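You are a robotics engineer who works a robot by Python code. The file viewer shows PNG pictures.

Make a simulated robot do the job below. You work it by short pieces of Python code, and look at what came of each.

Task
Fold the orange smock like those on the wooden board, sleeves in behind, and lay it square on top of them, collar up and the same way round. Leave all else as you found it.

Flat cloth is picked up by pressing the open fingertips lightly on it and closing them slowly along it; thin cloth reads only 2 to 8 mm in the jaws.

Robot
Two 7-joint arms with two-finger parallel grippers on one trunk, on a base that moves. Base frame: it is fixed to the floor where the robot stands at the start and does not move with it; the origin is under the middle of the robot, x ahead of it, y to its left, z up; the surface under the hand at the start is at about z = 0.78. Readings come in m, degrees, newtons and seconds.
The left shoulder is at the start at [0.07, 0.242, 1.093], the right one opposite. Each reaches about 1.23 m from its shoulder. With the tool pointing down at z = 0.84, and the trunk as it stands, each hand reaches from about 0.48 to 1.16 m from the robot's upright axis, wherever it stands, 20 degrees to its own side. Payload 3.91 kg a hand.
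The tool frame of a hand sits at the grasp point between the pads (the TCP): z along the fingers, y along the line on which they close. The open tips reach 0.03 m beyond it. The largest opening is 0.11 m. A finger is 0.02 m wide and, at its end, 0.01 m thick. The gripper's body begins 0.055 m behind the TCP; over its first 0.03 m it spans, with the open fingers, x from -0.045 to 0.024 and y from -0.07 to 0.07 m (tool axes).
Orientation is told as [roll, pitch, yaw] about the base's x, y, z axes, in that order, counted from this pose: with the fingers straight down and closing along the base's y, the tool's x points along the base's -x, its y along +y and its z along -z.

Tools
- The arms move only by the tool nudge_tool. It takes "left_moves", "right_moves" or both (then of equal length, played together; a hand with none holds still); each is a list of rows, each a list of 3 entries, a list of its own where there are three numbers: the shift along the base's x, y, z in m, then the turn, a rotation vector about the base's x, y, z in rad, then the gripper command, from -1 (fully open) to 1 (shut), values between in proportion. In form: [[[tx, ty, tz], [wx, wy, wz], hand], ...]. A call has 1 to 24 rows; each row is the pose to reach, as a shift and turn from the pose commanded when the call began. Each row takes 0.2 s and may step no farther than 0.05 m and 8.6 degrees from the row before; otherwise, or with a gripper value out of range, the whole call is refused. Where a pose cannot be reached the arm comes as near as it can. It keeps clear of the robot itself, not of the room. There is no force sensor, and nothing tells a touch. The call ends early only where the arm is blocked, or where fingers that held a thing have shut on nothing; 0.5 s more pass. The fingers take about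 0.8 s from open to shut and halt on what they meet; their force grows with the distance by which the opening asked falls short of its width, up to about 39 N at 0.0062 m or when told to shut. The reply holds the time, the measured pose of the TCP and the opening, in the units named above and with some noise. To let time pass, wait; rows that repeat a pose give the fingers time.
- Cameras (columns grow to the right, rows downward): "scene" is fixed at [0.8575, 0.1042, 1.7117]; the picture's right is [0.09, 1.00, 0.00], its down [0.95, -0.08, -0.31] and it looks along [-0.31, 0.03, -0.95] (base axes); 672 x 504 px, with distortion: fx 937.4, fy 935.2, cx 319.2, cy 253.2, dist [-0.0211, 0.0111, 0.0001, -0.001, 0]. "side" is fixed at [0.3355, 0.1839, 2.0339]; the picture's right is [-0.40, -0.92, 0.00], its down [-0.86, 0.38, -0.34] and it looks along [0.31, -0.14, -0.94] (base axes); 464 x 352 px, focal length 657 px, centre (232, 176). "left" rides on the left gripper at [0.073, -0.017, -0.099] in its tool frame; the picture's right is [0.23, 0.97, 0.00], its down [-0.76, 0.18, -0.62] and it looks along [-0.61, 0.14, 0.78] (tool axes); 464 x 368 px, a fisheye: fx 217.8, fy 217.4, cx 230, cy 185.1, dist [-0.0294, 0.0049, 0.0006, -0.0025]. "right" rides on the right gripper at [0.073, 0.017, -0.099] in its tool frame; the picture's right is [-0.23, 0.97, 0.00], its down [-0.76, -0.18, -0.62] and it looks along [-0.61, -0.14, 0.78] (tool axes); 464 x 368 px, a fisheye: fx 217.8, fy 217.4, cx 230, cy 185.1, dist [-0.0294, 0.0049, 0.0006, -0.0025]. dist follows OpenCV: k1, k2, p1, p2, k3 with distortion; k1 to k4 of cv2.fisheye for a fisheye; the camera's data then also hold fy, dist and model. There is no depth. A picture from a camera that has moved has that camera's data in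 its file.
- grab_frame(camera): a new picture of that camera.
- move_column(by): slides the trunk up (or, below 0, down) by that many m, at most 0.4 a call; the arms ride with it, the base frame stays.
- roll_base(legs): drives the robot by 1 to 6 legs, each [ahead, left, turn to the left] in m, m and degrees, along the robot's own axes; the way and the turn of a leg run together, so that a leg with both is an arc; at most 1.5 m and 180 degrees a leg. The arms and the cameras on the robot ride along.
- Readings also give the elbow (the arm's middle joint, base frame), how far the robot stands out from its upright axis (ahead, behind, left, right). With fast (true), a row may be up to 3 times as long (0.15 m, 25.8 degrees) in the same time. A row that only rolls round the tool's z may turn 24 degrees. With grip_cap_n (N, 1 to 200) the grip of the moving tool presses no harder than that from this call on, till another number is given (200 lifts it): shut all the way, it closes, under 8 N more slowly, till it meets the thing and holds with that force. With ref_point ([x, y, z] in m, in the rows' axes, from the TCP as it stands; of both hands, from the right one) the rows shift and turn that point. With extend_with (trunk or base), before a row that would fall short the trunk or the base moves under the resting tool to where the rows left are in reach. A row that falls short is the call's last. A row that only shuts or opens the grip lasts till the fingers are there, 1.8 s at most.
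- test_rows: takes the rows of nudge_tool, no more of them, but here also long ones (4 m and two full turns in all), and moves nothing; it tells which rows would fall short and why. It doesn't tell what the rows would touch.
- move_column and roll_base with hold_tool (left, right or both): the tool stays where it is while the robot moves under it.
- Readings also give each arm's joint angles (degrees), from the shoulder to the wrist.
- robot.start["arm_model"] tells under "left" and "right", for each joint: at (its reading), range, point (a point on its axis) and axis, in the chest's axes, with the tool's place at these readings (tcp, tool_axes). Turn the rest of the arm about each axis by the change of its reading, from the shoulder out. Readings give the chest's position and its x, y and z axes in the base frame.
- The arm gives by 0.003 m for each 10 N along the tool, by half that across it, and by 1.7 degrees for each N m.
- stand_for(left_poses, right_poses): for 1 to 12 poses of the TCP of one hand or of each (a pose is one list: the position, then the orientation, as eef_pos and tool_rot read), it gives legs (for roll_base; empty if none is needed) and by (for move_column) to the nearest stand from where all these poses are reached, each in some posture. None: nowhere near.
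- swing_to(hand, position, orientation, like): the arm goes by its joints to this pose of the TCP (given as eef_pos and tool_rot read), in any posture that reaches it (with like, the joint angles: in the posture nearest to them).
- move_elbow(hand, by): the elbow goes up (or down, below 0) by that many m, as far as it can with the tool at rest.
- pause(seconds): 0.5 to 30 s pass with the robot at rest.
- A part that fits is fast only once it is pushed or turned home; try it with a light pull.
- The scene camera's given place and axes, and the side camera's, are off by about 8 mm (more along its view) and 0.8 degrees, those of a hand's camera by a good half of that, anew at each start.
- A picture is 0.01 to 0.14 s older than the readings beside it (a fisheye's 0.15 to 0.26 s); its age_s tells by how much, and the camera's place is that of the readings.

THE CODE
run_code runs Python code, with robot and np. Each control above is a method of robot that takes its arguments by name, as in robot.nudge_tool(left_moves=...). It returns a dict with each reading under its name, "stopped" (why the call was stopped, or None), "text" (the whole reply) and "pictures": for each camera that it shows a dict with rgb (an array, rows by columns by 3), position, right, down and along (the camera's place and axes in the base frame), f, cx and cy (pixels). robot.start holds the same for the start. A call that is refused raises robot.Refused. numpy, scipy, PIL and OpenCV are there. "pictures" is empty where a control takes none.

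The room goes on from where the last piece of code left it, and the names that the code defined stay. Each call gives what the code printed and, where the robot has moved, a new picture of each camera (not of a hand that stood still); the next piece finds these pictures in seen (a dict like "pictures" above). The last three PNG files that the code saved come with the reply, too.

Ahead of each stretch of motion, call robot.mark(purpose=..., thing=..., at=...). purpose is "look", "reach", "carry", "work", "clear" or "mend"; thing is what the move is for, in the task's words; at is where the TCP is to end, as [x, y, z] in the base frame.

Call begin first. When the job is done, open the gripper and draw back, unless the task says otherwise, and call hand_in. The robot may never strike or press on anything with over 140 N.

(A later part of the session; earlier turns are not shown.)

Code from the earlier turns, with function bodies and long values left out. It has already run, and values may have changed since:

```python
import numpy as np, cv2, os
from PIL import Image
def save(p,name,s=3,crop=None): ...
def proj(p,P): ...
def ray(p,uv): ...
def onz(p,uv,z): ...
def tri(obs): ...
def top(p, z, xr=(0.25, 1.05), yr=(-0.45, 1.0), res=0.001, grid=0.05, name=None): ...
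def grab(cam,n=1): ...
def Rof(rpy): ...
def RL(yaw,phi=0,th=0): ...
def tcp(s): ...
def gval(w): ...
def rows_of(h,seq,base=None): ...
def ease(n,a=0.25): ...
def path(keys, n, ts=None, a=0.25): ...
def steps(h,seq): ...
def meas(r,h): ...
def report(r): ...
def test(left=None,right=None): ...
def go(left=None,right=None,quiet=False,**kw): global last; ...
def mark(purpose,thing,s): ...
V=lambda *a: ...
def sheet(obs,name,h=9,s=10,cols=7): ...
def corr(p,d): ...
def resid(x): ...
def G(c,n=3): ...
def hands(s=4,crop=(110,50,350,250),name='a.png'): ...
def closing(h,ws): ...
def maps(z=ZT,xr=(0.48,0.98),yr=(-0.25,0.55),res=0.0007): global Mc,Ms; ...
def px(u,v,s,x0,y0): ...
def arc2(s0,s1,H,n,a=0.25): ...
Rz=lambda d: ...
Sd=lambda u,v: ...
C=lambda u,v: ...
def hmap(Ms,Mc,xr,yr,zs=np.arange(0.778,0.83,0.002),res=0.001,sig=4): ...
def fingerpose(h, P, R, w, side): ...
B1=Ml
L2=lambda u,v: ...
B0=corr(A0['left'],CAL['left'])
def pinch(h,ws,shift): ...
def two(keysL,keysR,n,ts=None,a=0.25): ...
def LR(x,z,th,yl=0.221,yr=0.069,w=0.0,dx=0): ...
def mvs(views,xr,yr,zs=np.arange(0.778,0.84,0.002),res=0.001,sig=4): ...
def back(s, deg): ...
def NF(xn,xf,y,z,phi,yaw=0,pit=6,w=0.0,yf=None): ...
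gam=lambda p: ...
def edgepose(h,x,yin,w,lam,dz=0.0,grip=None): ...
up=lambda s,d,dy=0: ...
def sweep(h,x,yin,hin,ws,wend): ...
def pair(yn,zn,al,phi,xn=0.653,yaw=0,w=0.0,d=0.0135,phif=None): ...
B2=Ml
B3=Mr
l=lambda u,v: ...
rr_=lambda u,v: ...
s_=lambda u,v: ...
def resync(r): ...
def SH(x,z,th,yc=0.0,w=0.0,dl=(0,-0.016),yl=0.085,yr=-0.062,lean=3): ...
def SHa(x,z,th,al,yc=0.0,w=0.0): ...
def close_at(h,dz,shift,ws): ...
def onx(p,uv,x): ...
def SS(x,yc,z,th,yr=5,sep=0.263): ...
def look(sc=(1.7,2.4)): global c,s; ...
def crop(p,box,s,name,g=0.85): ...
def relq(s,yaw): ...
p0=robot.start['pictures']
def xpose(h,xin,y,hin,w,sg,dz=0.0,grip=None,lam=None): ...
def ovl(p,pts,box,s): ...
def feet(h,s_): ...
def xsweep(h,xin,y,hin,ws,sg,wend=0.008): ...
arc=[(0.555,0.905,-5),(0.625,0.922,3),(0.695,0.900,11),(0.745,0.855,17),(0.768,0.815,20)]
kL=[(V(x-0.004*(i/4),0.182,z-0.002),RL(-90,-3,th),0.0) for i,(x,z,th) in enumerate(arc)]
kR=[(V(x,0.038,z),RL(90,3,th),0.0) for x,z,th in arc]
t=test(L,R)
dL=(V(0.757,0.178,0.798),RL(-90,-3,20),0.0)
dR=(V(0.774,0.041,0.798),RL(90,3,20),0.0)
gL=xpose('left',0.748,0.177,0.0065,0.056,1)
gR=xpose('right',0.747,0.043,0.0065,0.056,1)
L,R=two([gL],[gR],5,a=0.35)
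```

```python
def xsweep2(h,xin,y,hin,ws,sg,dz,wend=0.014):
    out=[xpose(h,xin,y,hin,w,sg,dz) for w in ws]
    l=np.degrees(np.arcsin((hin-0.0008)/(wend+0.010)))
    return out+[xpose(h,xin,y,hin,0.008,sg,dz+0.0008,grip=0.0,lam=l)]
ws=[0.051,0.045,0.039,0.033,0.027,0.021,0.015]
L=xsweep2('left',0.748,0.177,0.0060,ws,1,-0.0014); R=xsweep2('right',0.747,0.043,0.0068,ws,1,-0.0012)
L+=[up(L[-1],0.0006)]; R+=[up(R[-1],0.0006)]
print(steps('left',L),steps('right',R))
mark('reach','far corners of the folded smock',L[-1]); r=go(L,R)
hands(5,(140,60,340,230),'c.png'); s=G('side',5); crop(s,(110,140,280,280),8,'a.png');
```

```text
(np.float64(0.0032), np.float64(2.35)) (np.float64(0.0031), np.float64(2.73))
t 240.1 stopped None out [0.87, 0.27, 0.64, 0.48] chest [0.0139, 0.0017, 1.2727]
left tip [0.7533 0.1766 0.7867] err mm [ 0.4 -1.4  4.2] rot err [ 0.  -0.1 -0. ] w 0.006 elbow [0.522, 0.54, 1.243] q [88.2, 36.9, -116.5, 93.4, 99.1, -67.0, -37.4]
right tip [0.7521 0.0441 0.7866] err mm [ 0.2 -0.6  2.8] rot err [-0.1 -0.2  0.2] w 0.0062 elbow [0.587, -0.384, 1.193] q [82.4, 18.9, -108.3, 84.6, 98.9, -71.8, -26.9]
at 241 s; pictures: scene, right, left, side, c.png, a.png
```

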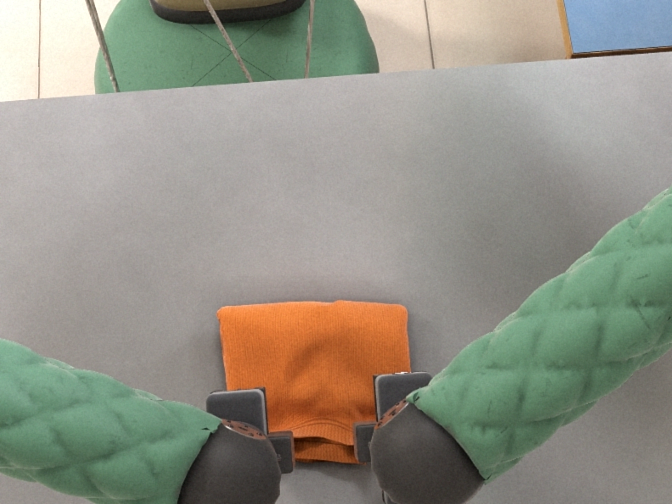

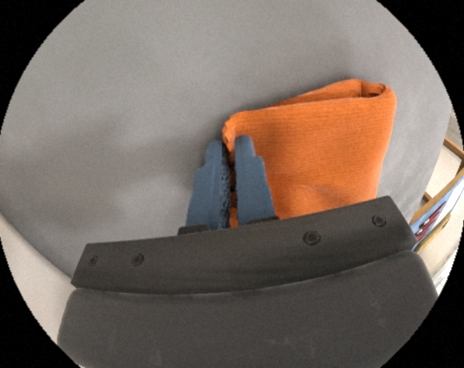

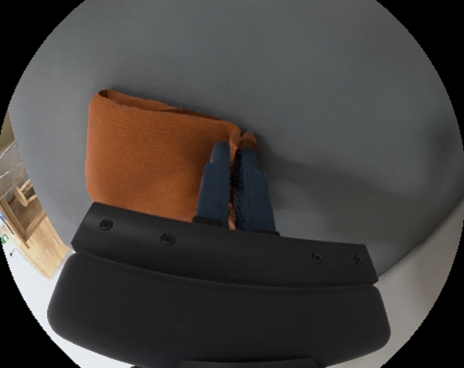

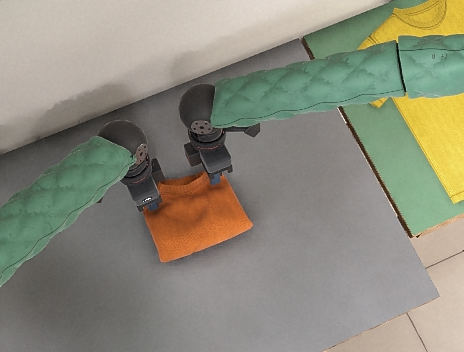

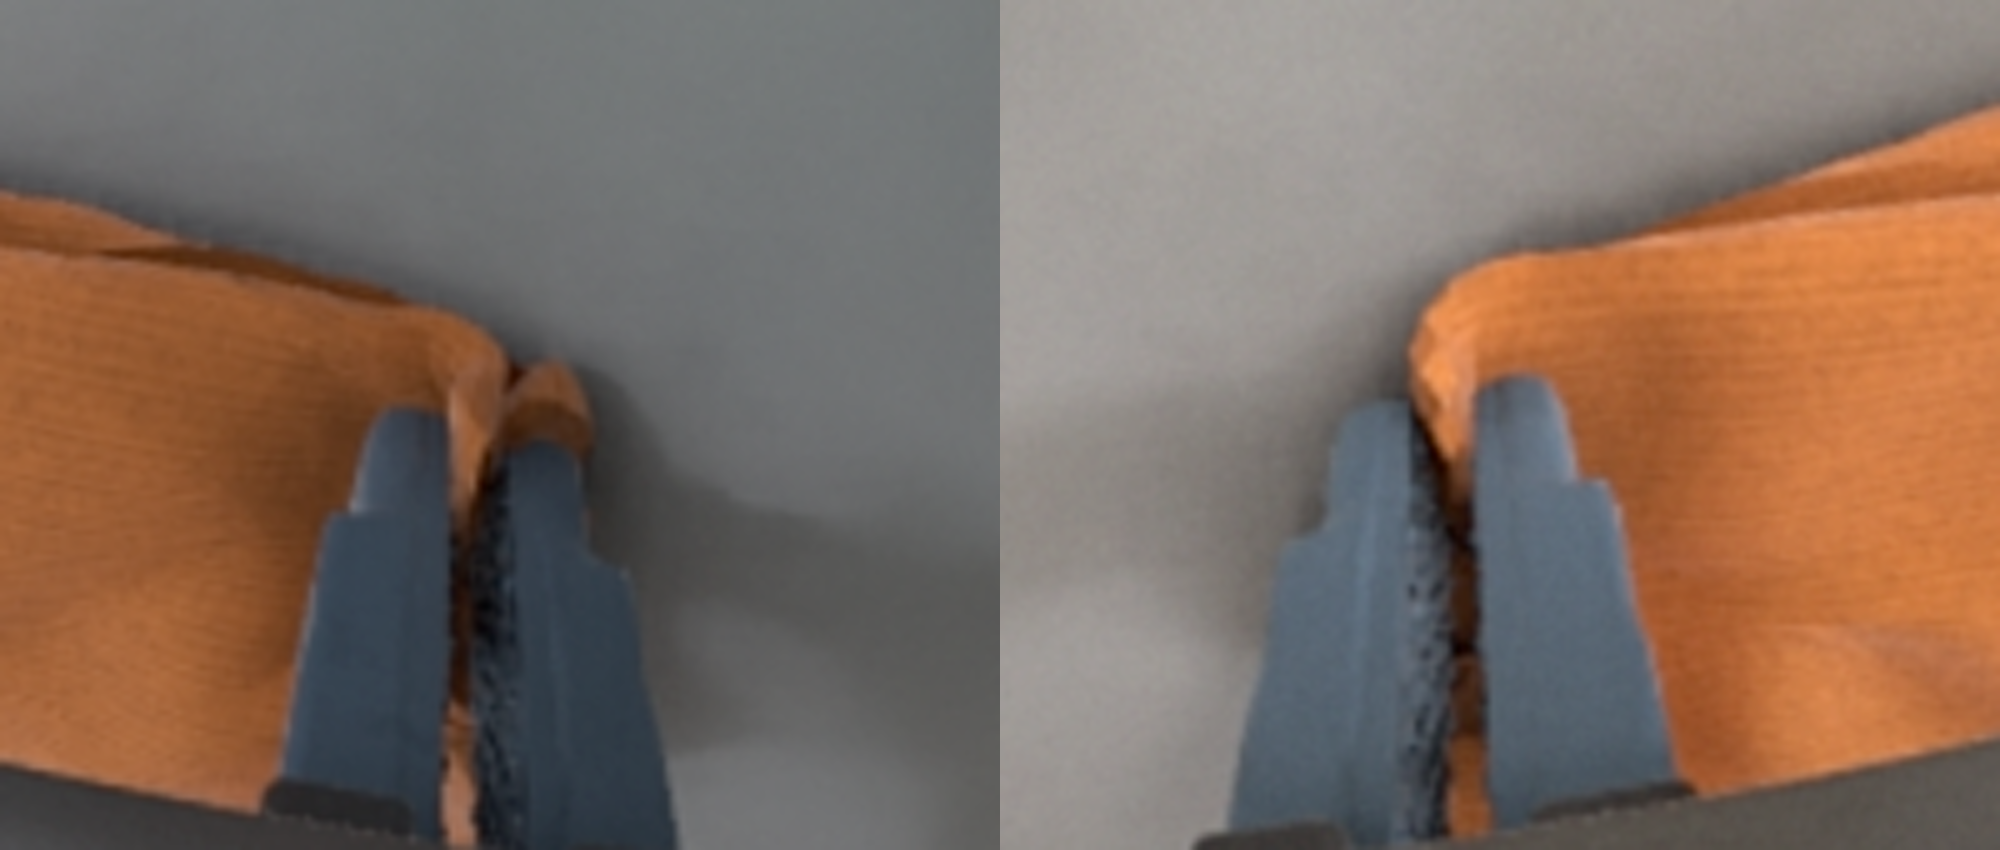

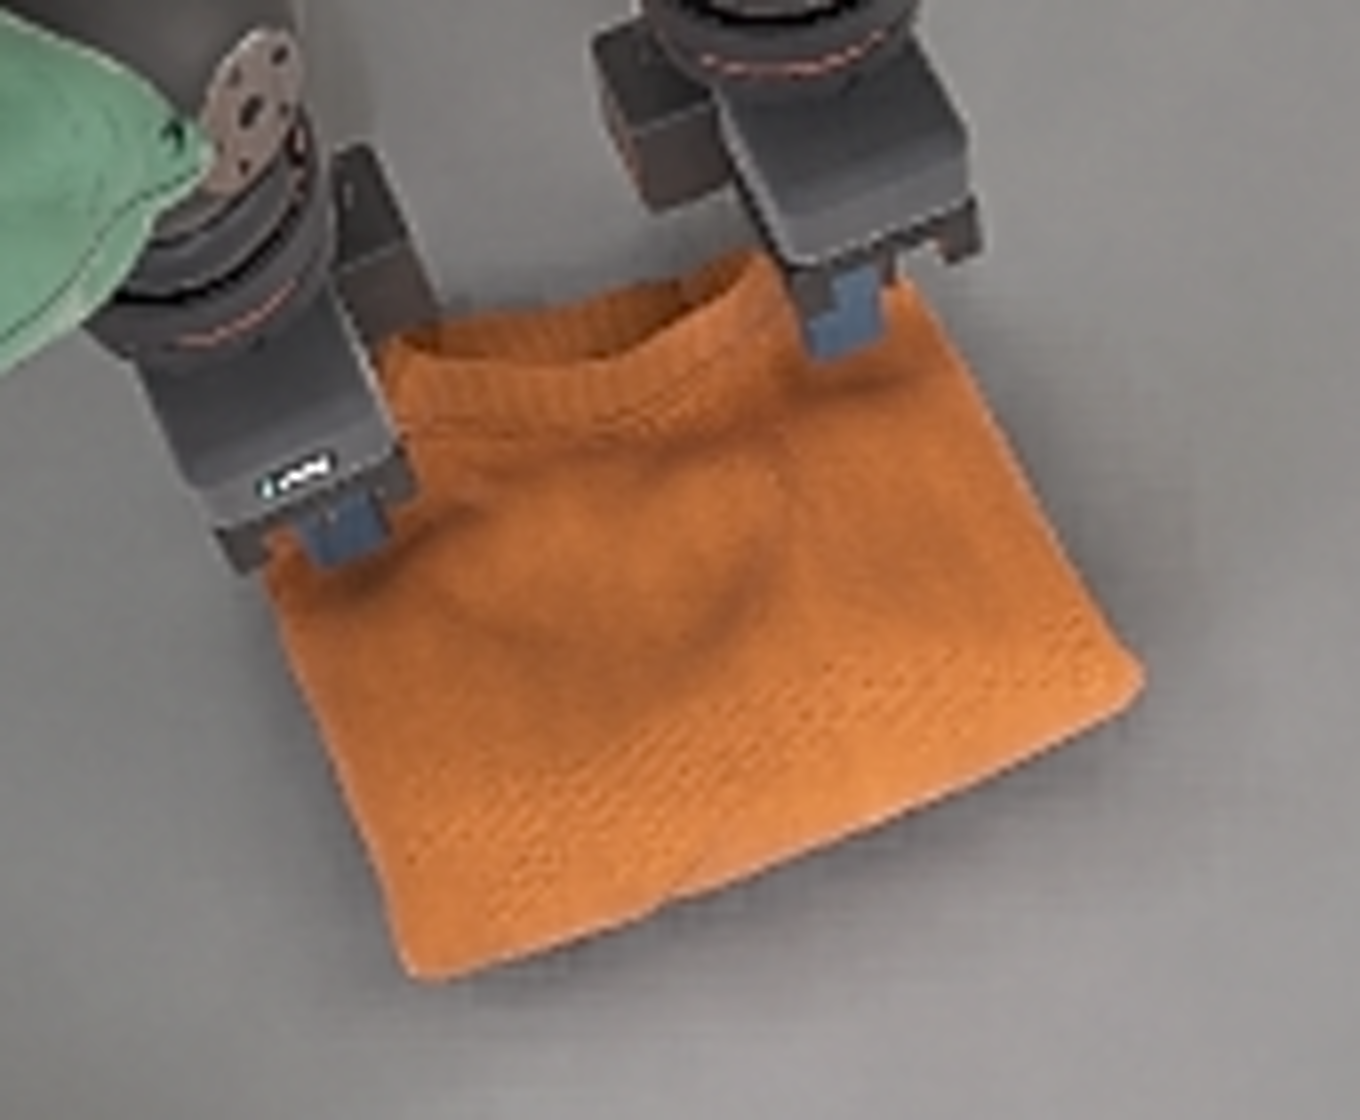

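```python
kL=[(V(0.746,0.178,0.815),RL(-90,-2,16),0.0),(V(0.728,0.179,0.85),RL(-90,0,14),0.0)]
kR=[(V(0.745,0.044,0.815),RL(90,4,17),0.0),(V(0.727,0.043,0.85),RL(90,5,14),0.0)]
L,R=two(kL,kR,5,a=0.35)
mark('carry','folded orange smock',L[-1]); r=go(L,R)
hands(4,(120,40,360,240),'c.png'); s=G('side',5); crop(s,(110,140,280,280),7,'a.png'); c=G('scene',4); crop(c,(180,270,450,490),5,'b.png');
```

```text
t 242.2 stopped None out [0.85, 0.27, 0.65, 0.5] chest [0.0141, 0.0019, 1.2721]
left tip [0.7273 0.178  0.8511] err mm [-0.7 -1.   1.1] rot err [-0.4 -0.2 -0.2] w 0.0046 elbow [0.514, 0.554, 1.285] q [93.8, 38.6, -117.1, 99.6, 101.0, -71.8, -34.1]
right tip [0.7259 0.0423 0.8508] err mm [-1.1 -0.7  0.8] rot err [-0.1  0.5  0. ] w 0.0048 elbow [0.5819, -0.416, 1.227] q [86.1, 22.4, -106.4, 92.5, 100.7, -72.6, -22.8]
at 243 s; pictures: scene, right, left, side, c.png, a.png, b.png
```

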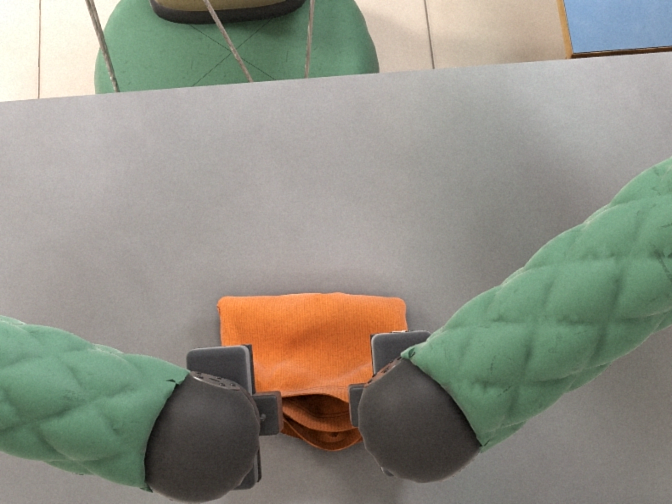

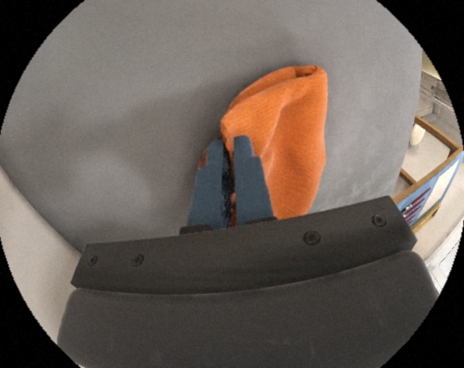

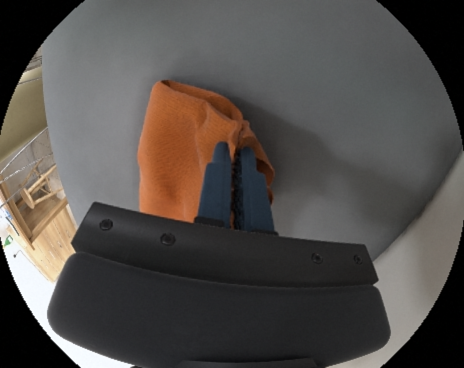

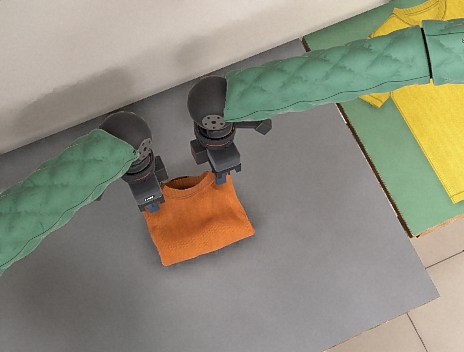

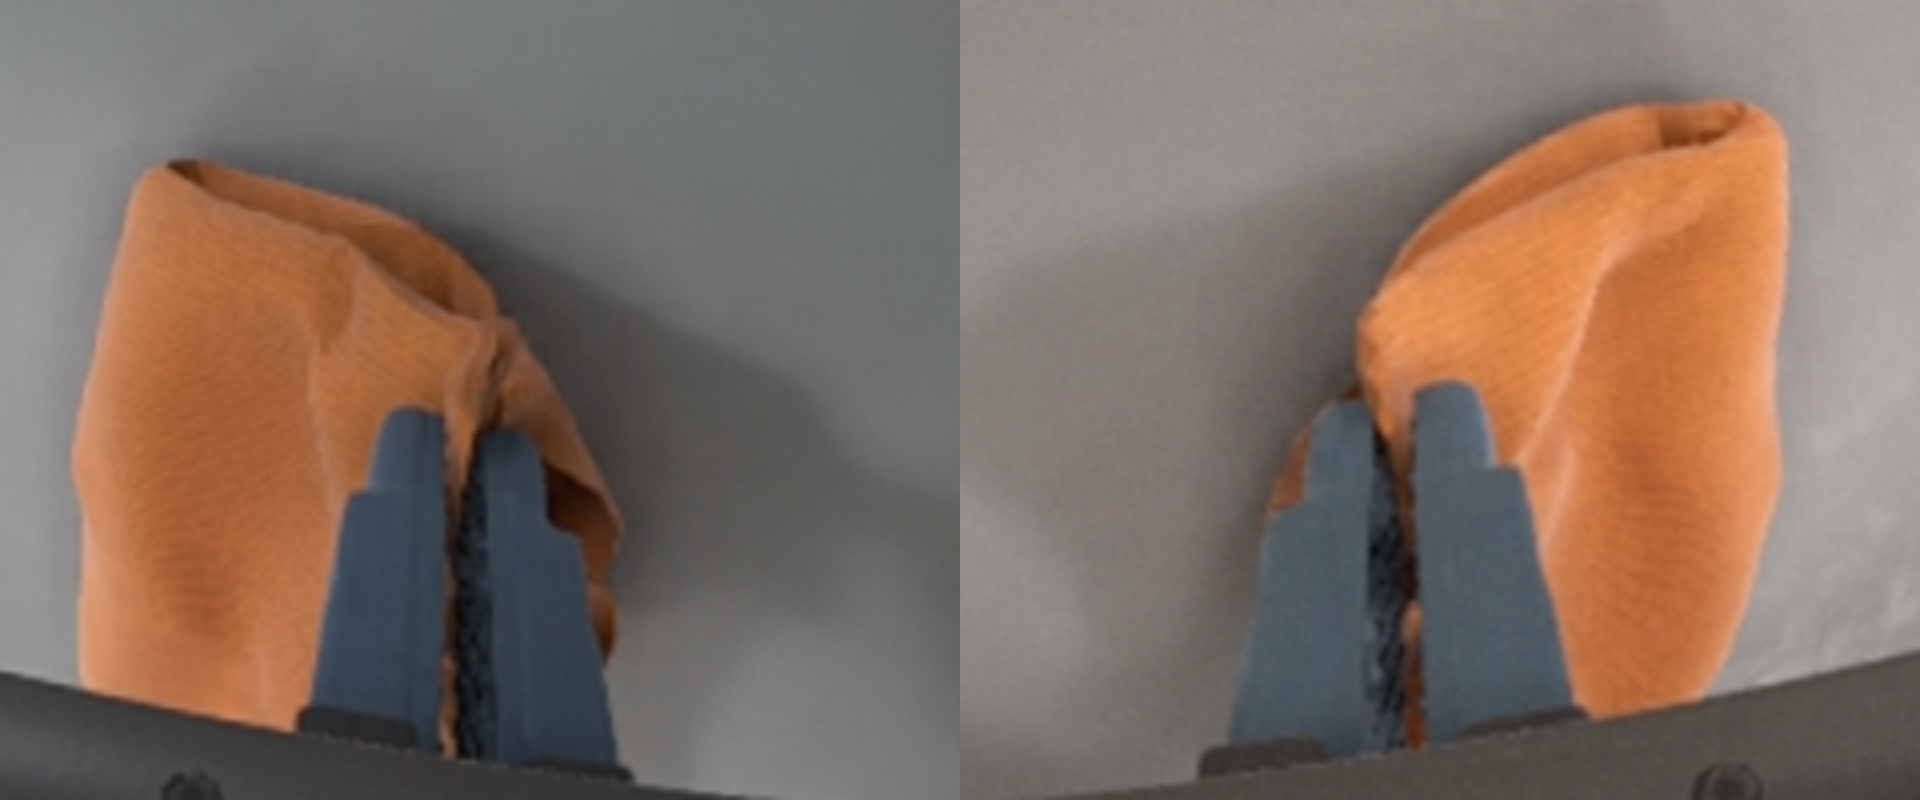

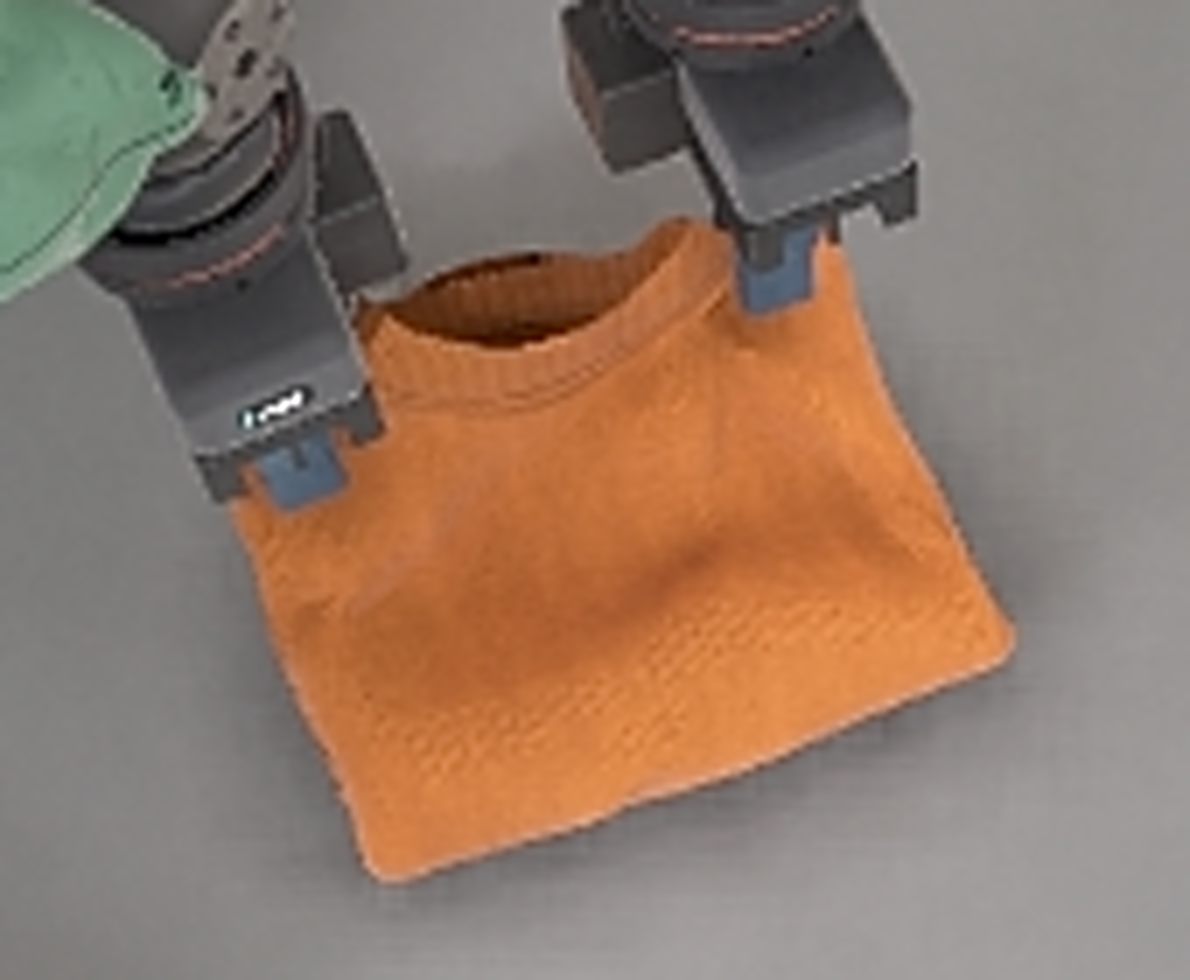

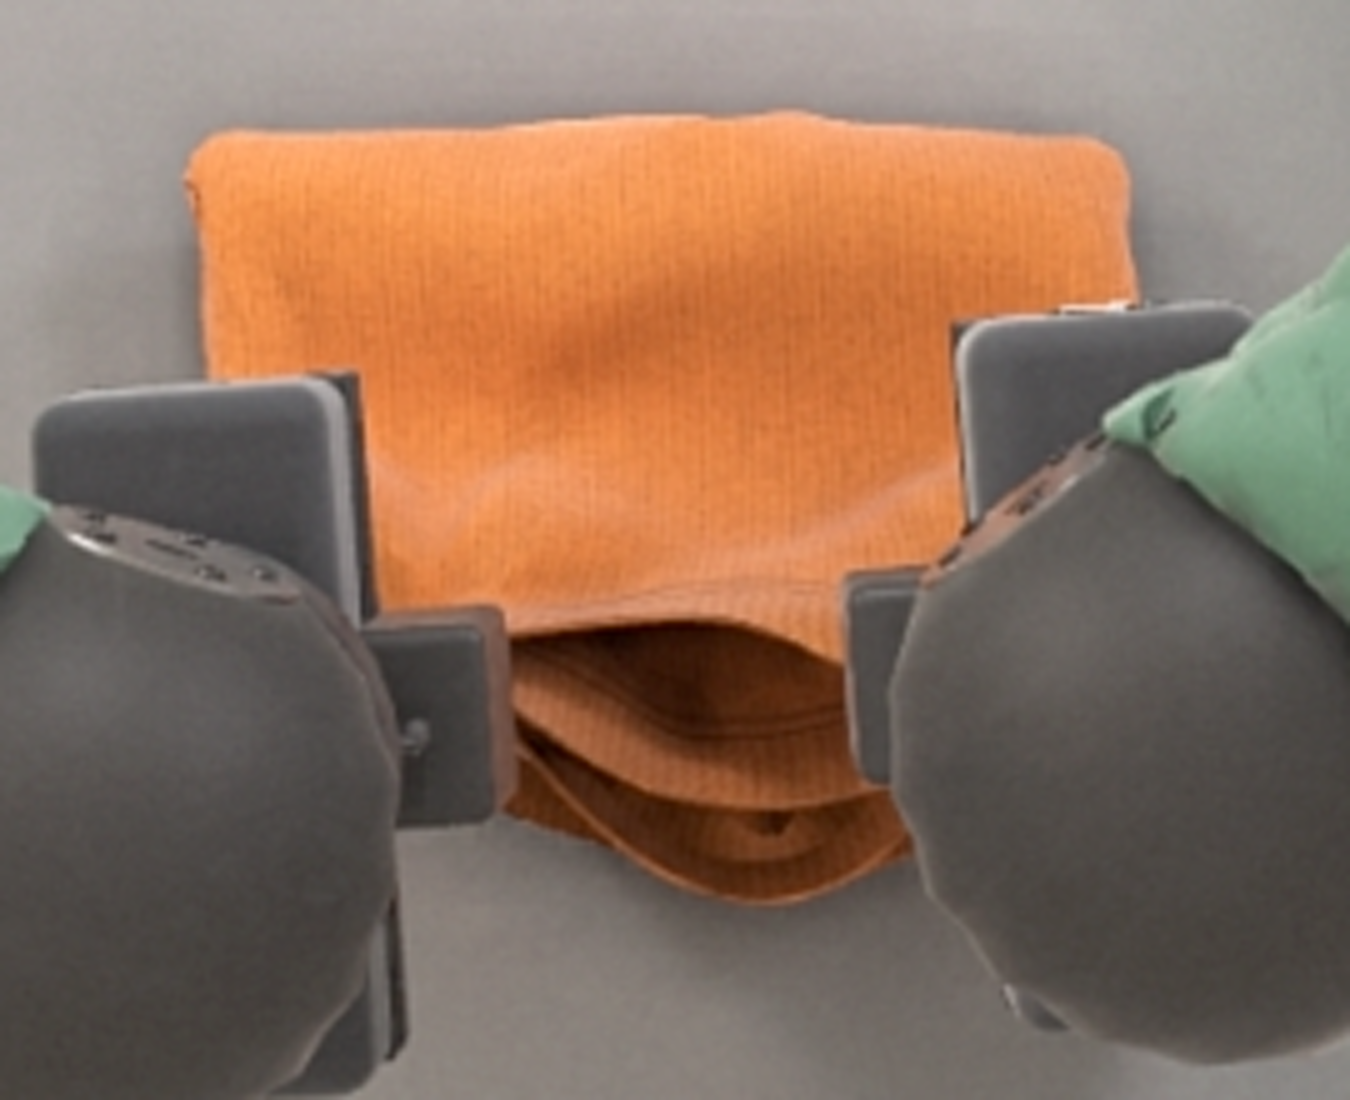

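```python
for nm in ('B0','B1','B2','B3'):
    b=globals()[nm]; print(nm,type(b), np.round(b['position'],3) if isinstance(b,dict) and 'position' in b else None)
ims=[b['rgb'] for b in (B0,B1,B2,B3)]
Image.fromarray(cv2.resize(np.vstack([np.hstack(ims[:2]),np.hstack(ims[2:])]),None,fx=1.8,fy=1.8,interpolation=cv2.INTER_CUBIC)).save('a.png')
Image.fromarray(cv2.resize(np.hstack([p0['left']['rgb'],p0['right']['rgb']]),None,fx=1.8,fy=1.8,interpolation=cv2.INTER_CUBIC)).save('b.png')
def PP(xc,yc,z,yaw,phi,th,sep=0.14):
    Q=Rz(yaw); c_=V(xc,yc,z); d=Q.apply([0,sep/2,0])
    return (c_+d,Q*RL(-90,phi[0],th),0.0),(c_-d,Q*RL(90,phi[1],th),0.0)
for turn in (36,40,44):
    K=[PP(0.47,0.731,1.02,-3,(15,17),0),PP(0.53,0.73,0.93,-3,(15,17),15),PP(0.60,0.728,0.85,-3,(15,17),28),PP(0.645,0.726,0.855,-3,(15,17),30)]
    print(turn,robot.test_rows(left_moves=rows_of('left',[back(k[0],turn) for k in K]),right_moves=rows_of('right',[back(k[1],turn) for k in K]))['text'])
r=robot.grab_frame(camera='left'); print({k:v for k,v in r.items() if 'width' in k})
```

```text
B0 <class 'dict'> [0.539 0.444 1.081]
B1 <class 'dict'> [0.476 0.15  0.895]
B2 <class 'dict'> [0.568 0.11  1.135]
B3 <class 'dict'> [0.853 0.115 1.118]
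36 every row is in reach
40 every row is in reach
44 every row is in reach
{}
at 243 s; pictures: scene, side, a.png, b.png
```

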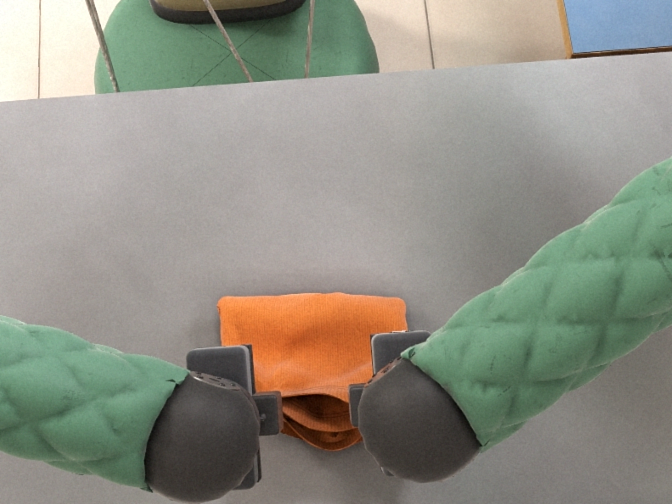

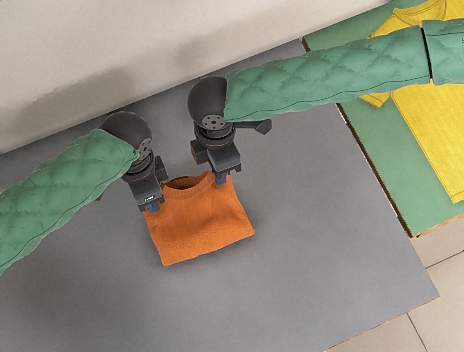

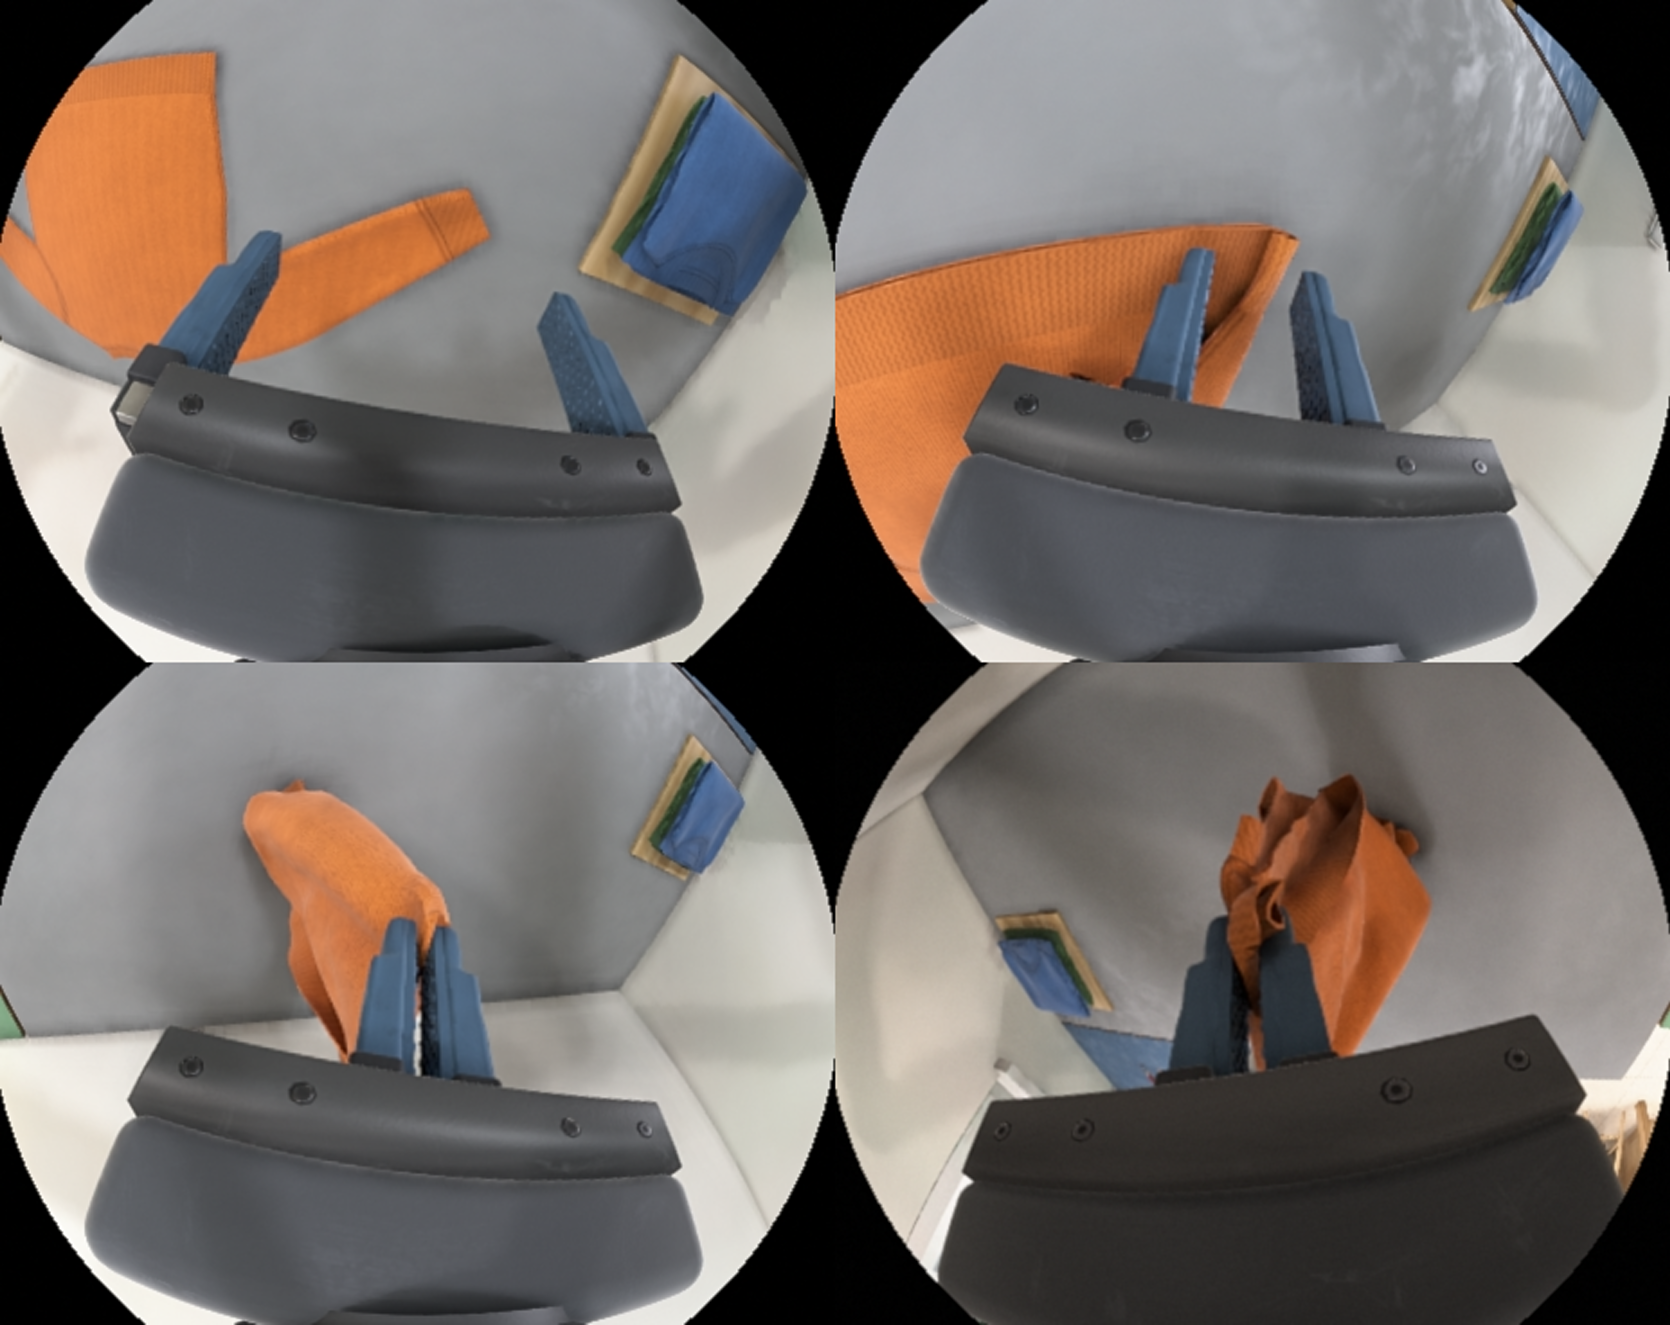

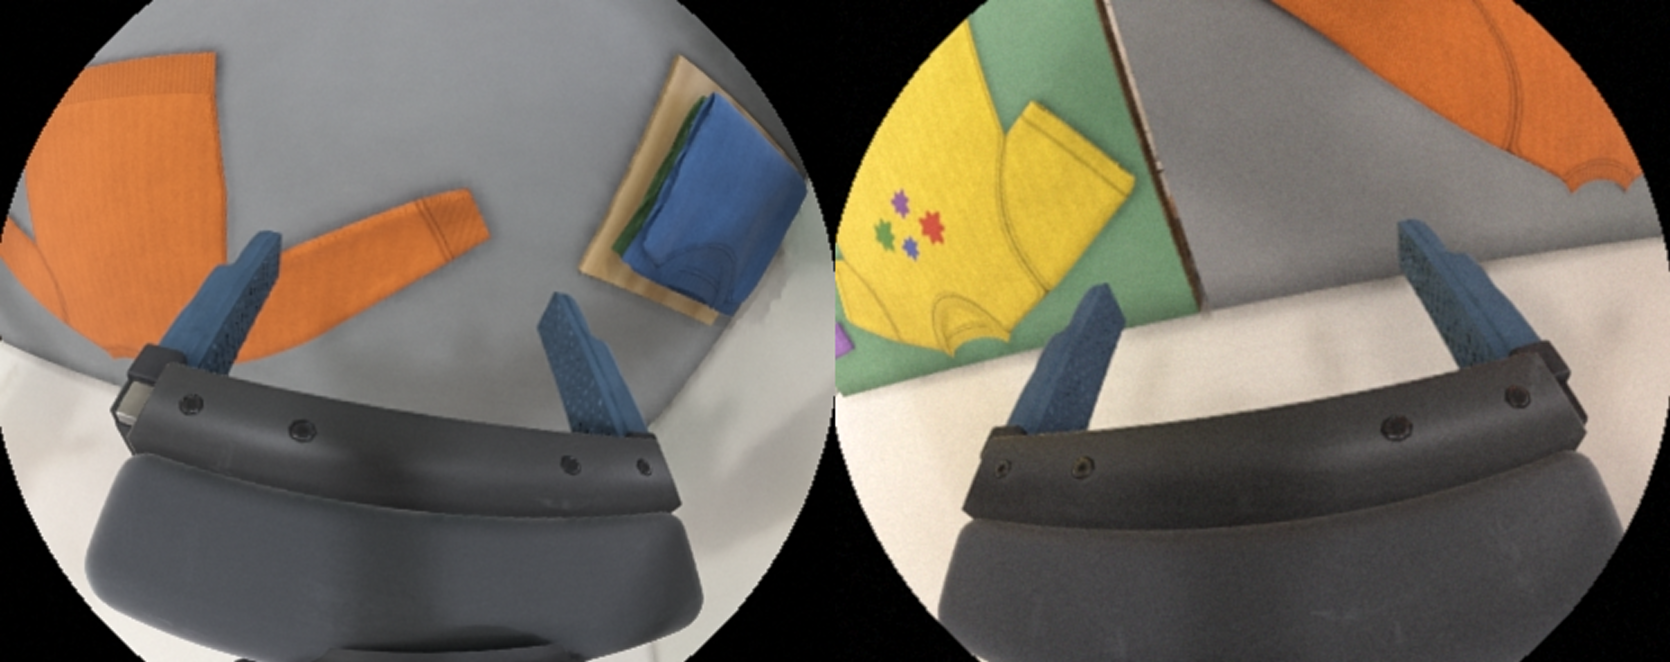

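```python
crop(B3,(20,170,180,350),7,'a.png',0.8); crop(B1,(380,60,464,220),8,'b.png',1.0)
print(tri([(B1,(453,131)),(B3,(93,224))]))
def ony(p,uv,y):
    o=np.array(p['position']); 
    d=rayd(p,uv); return o+d*(y-o[1])/d[1]
```

```text
(array([0.42549941, 0.86368765, 0.9582235 ]), [array([1.2, 0.2]), array([ 0.1, -1.1])])
at 243 s; pictures: a.png, b.png
```

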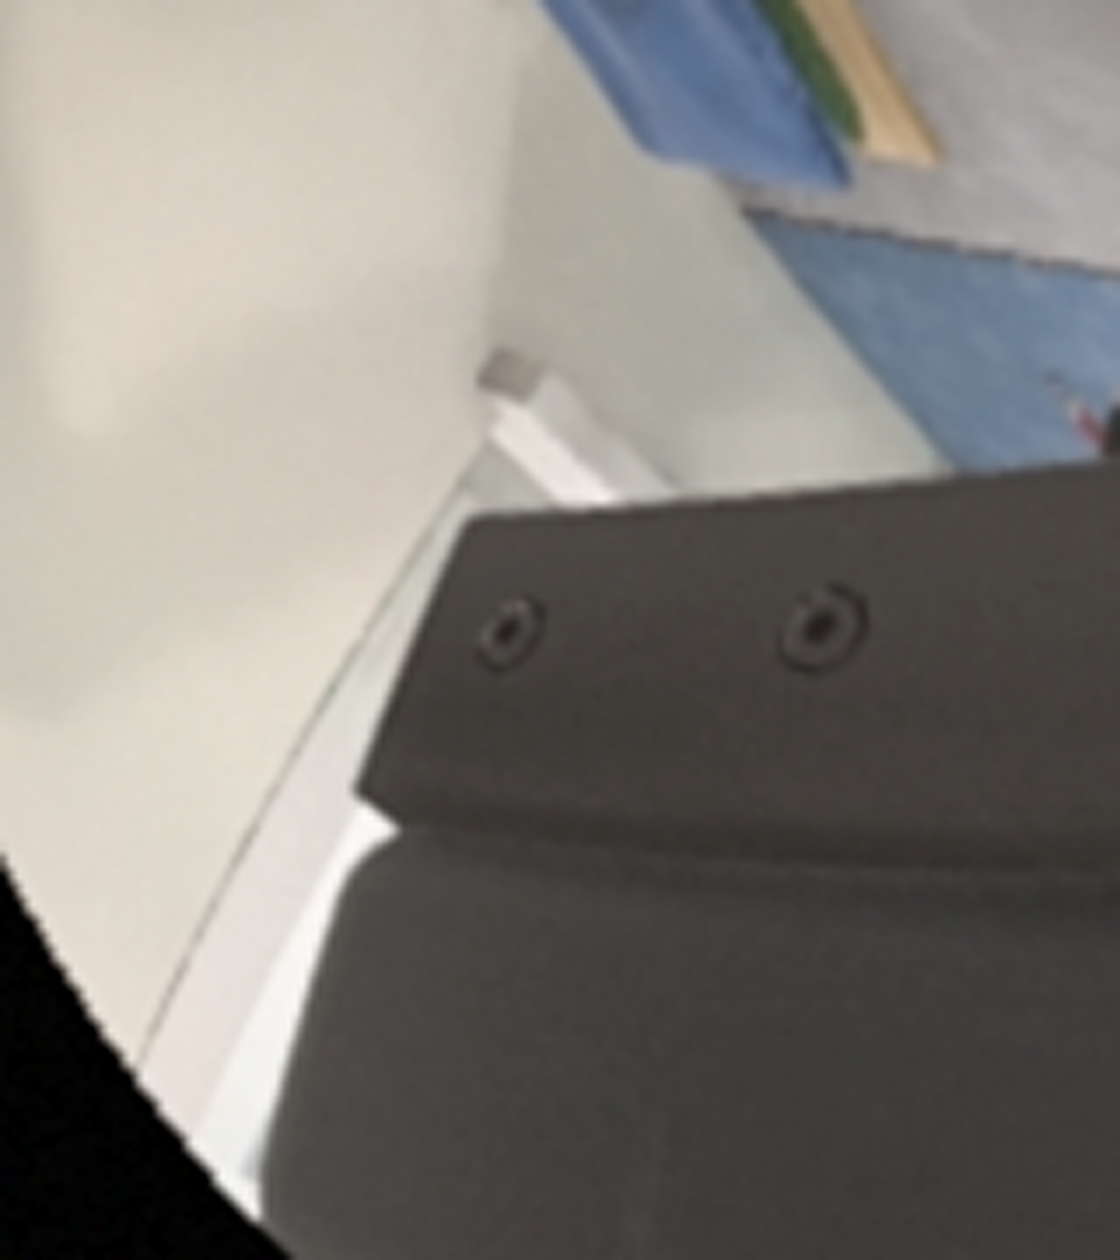

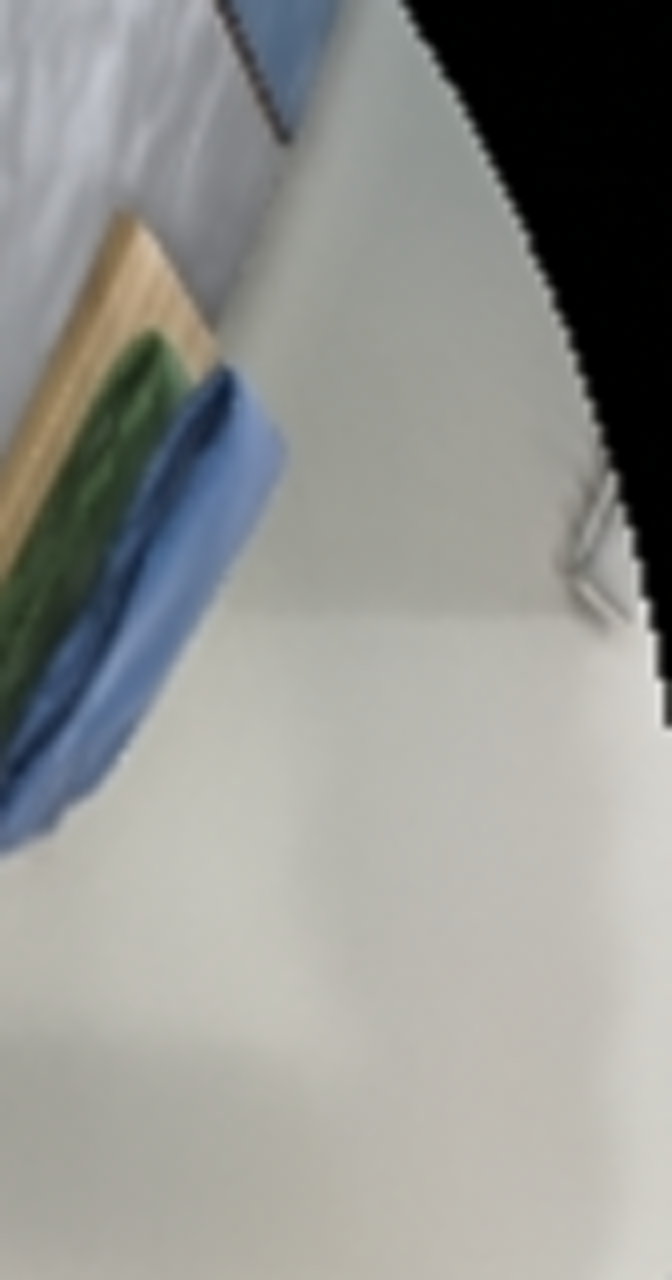

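```python
def ony(p,uv,y):
    d=ray(p,uv); return p['position']+d*(y-p['position'][1])/d[1]
cs=[np.array(u)/7+(20,170) for u in [(497,347),(545,372),(522,405),(478,380)]]
for u in cs: print(ony(B3,u,0.875).round(3), onx(B3,u,0.425).round(3))
K=[PP(0.685,0.111,0.905,0,(1,6),9,0.139),PP(0.665,0.112,0.96,0,(3,7),4,0.140),PP(0.66,0.115,1.02,0,(5,9),2,0.140)]
L,R=two([k[0] for k in K],[k[1] for k in K],10,a=0.3); print(steps('left',L)); t=test(L,R); print(t)
if 'every row' in t:
    mark('carry','folded orange smock',L[-1]); r=go(L,R)
hands(4,(120,40,360,240),'c.png'); s=G('side',5); crop(s,(90,120,300,300),6,'a.png'); c=G('scene',4); crop(c,(150,230,470,490),4,'b.png');
```

```text
[0.436 0.875 0.953] [0.425 0.894 0.948]
[0.4   0.875 0.942] [0.425 0.834 0.952]
[0.4   0.875 0.966] [0.425 0.834 0.974]
[0.433 0.875 0.974] [0.425 0.89  0.972]
(np.float64(0.0254), np.float64(2.26))
every row is in reach
t 245.5 stopped None out [0.72, 0.27, 0.7, 0.56] chest [0.0128, 0.0016, 1.2728]
left tip [0.6584 0.1839 1.0215] err mm [-1.6 -1.1  1.5] rot err [-0.3  0.2 -0. ] w 0.0046 elbow [0.458, 0.604, 1.387] q [108.5, 45.4, -115.3, 119.4, 95.6, -78.5, -19.8]
right tip [0.6591 0.0436 1.0212] err mm [-0.9 -1.4  1.2] rot err [ 0.   0.3 -0. ] w 0.0046 elbow [0.556, -0.475, 1.336] q [98.2, 29.2, -102.6, 113.0, 96.4, -70.6, -7.9]
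at 246 s; pictures: scene, right, left, side, c.png, a.png, b.png
```

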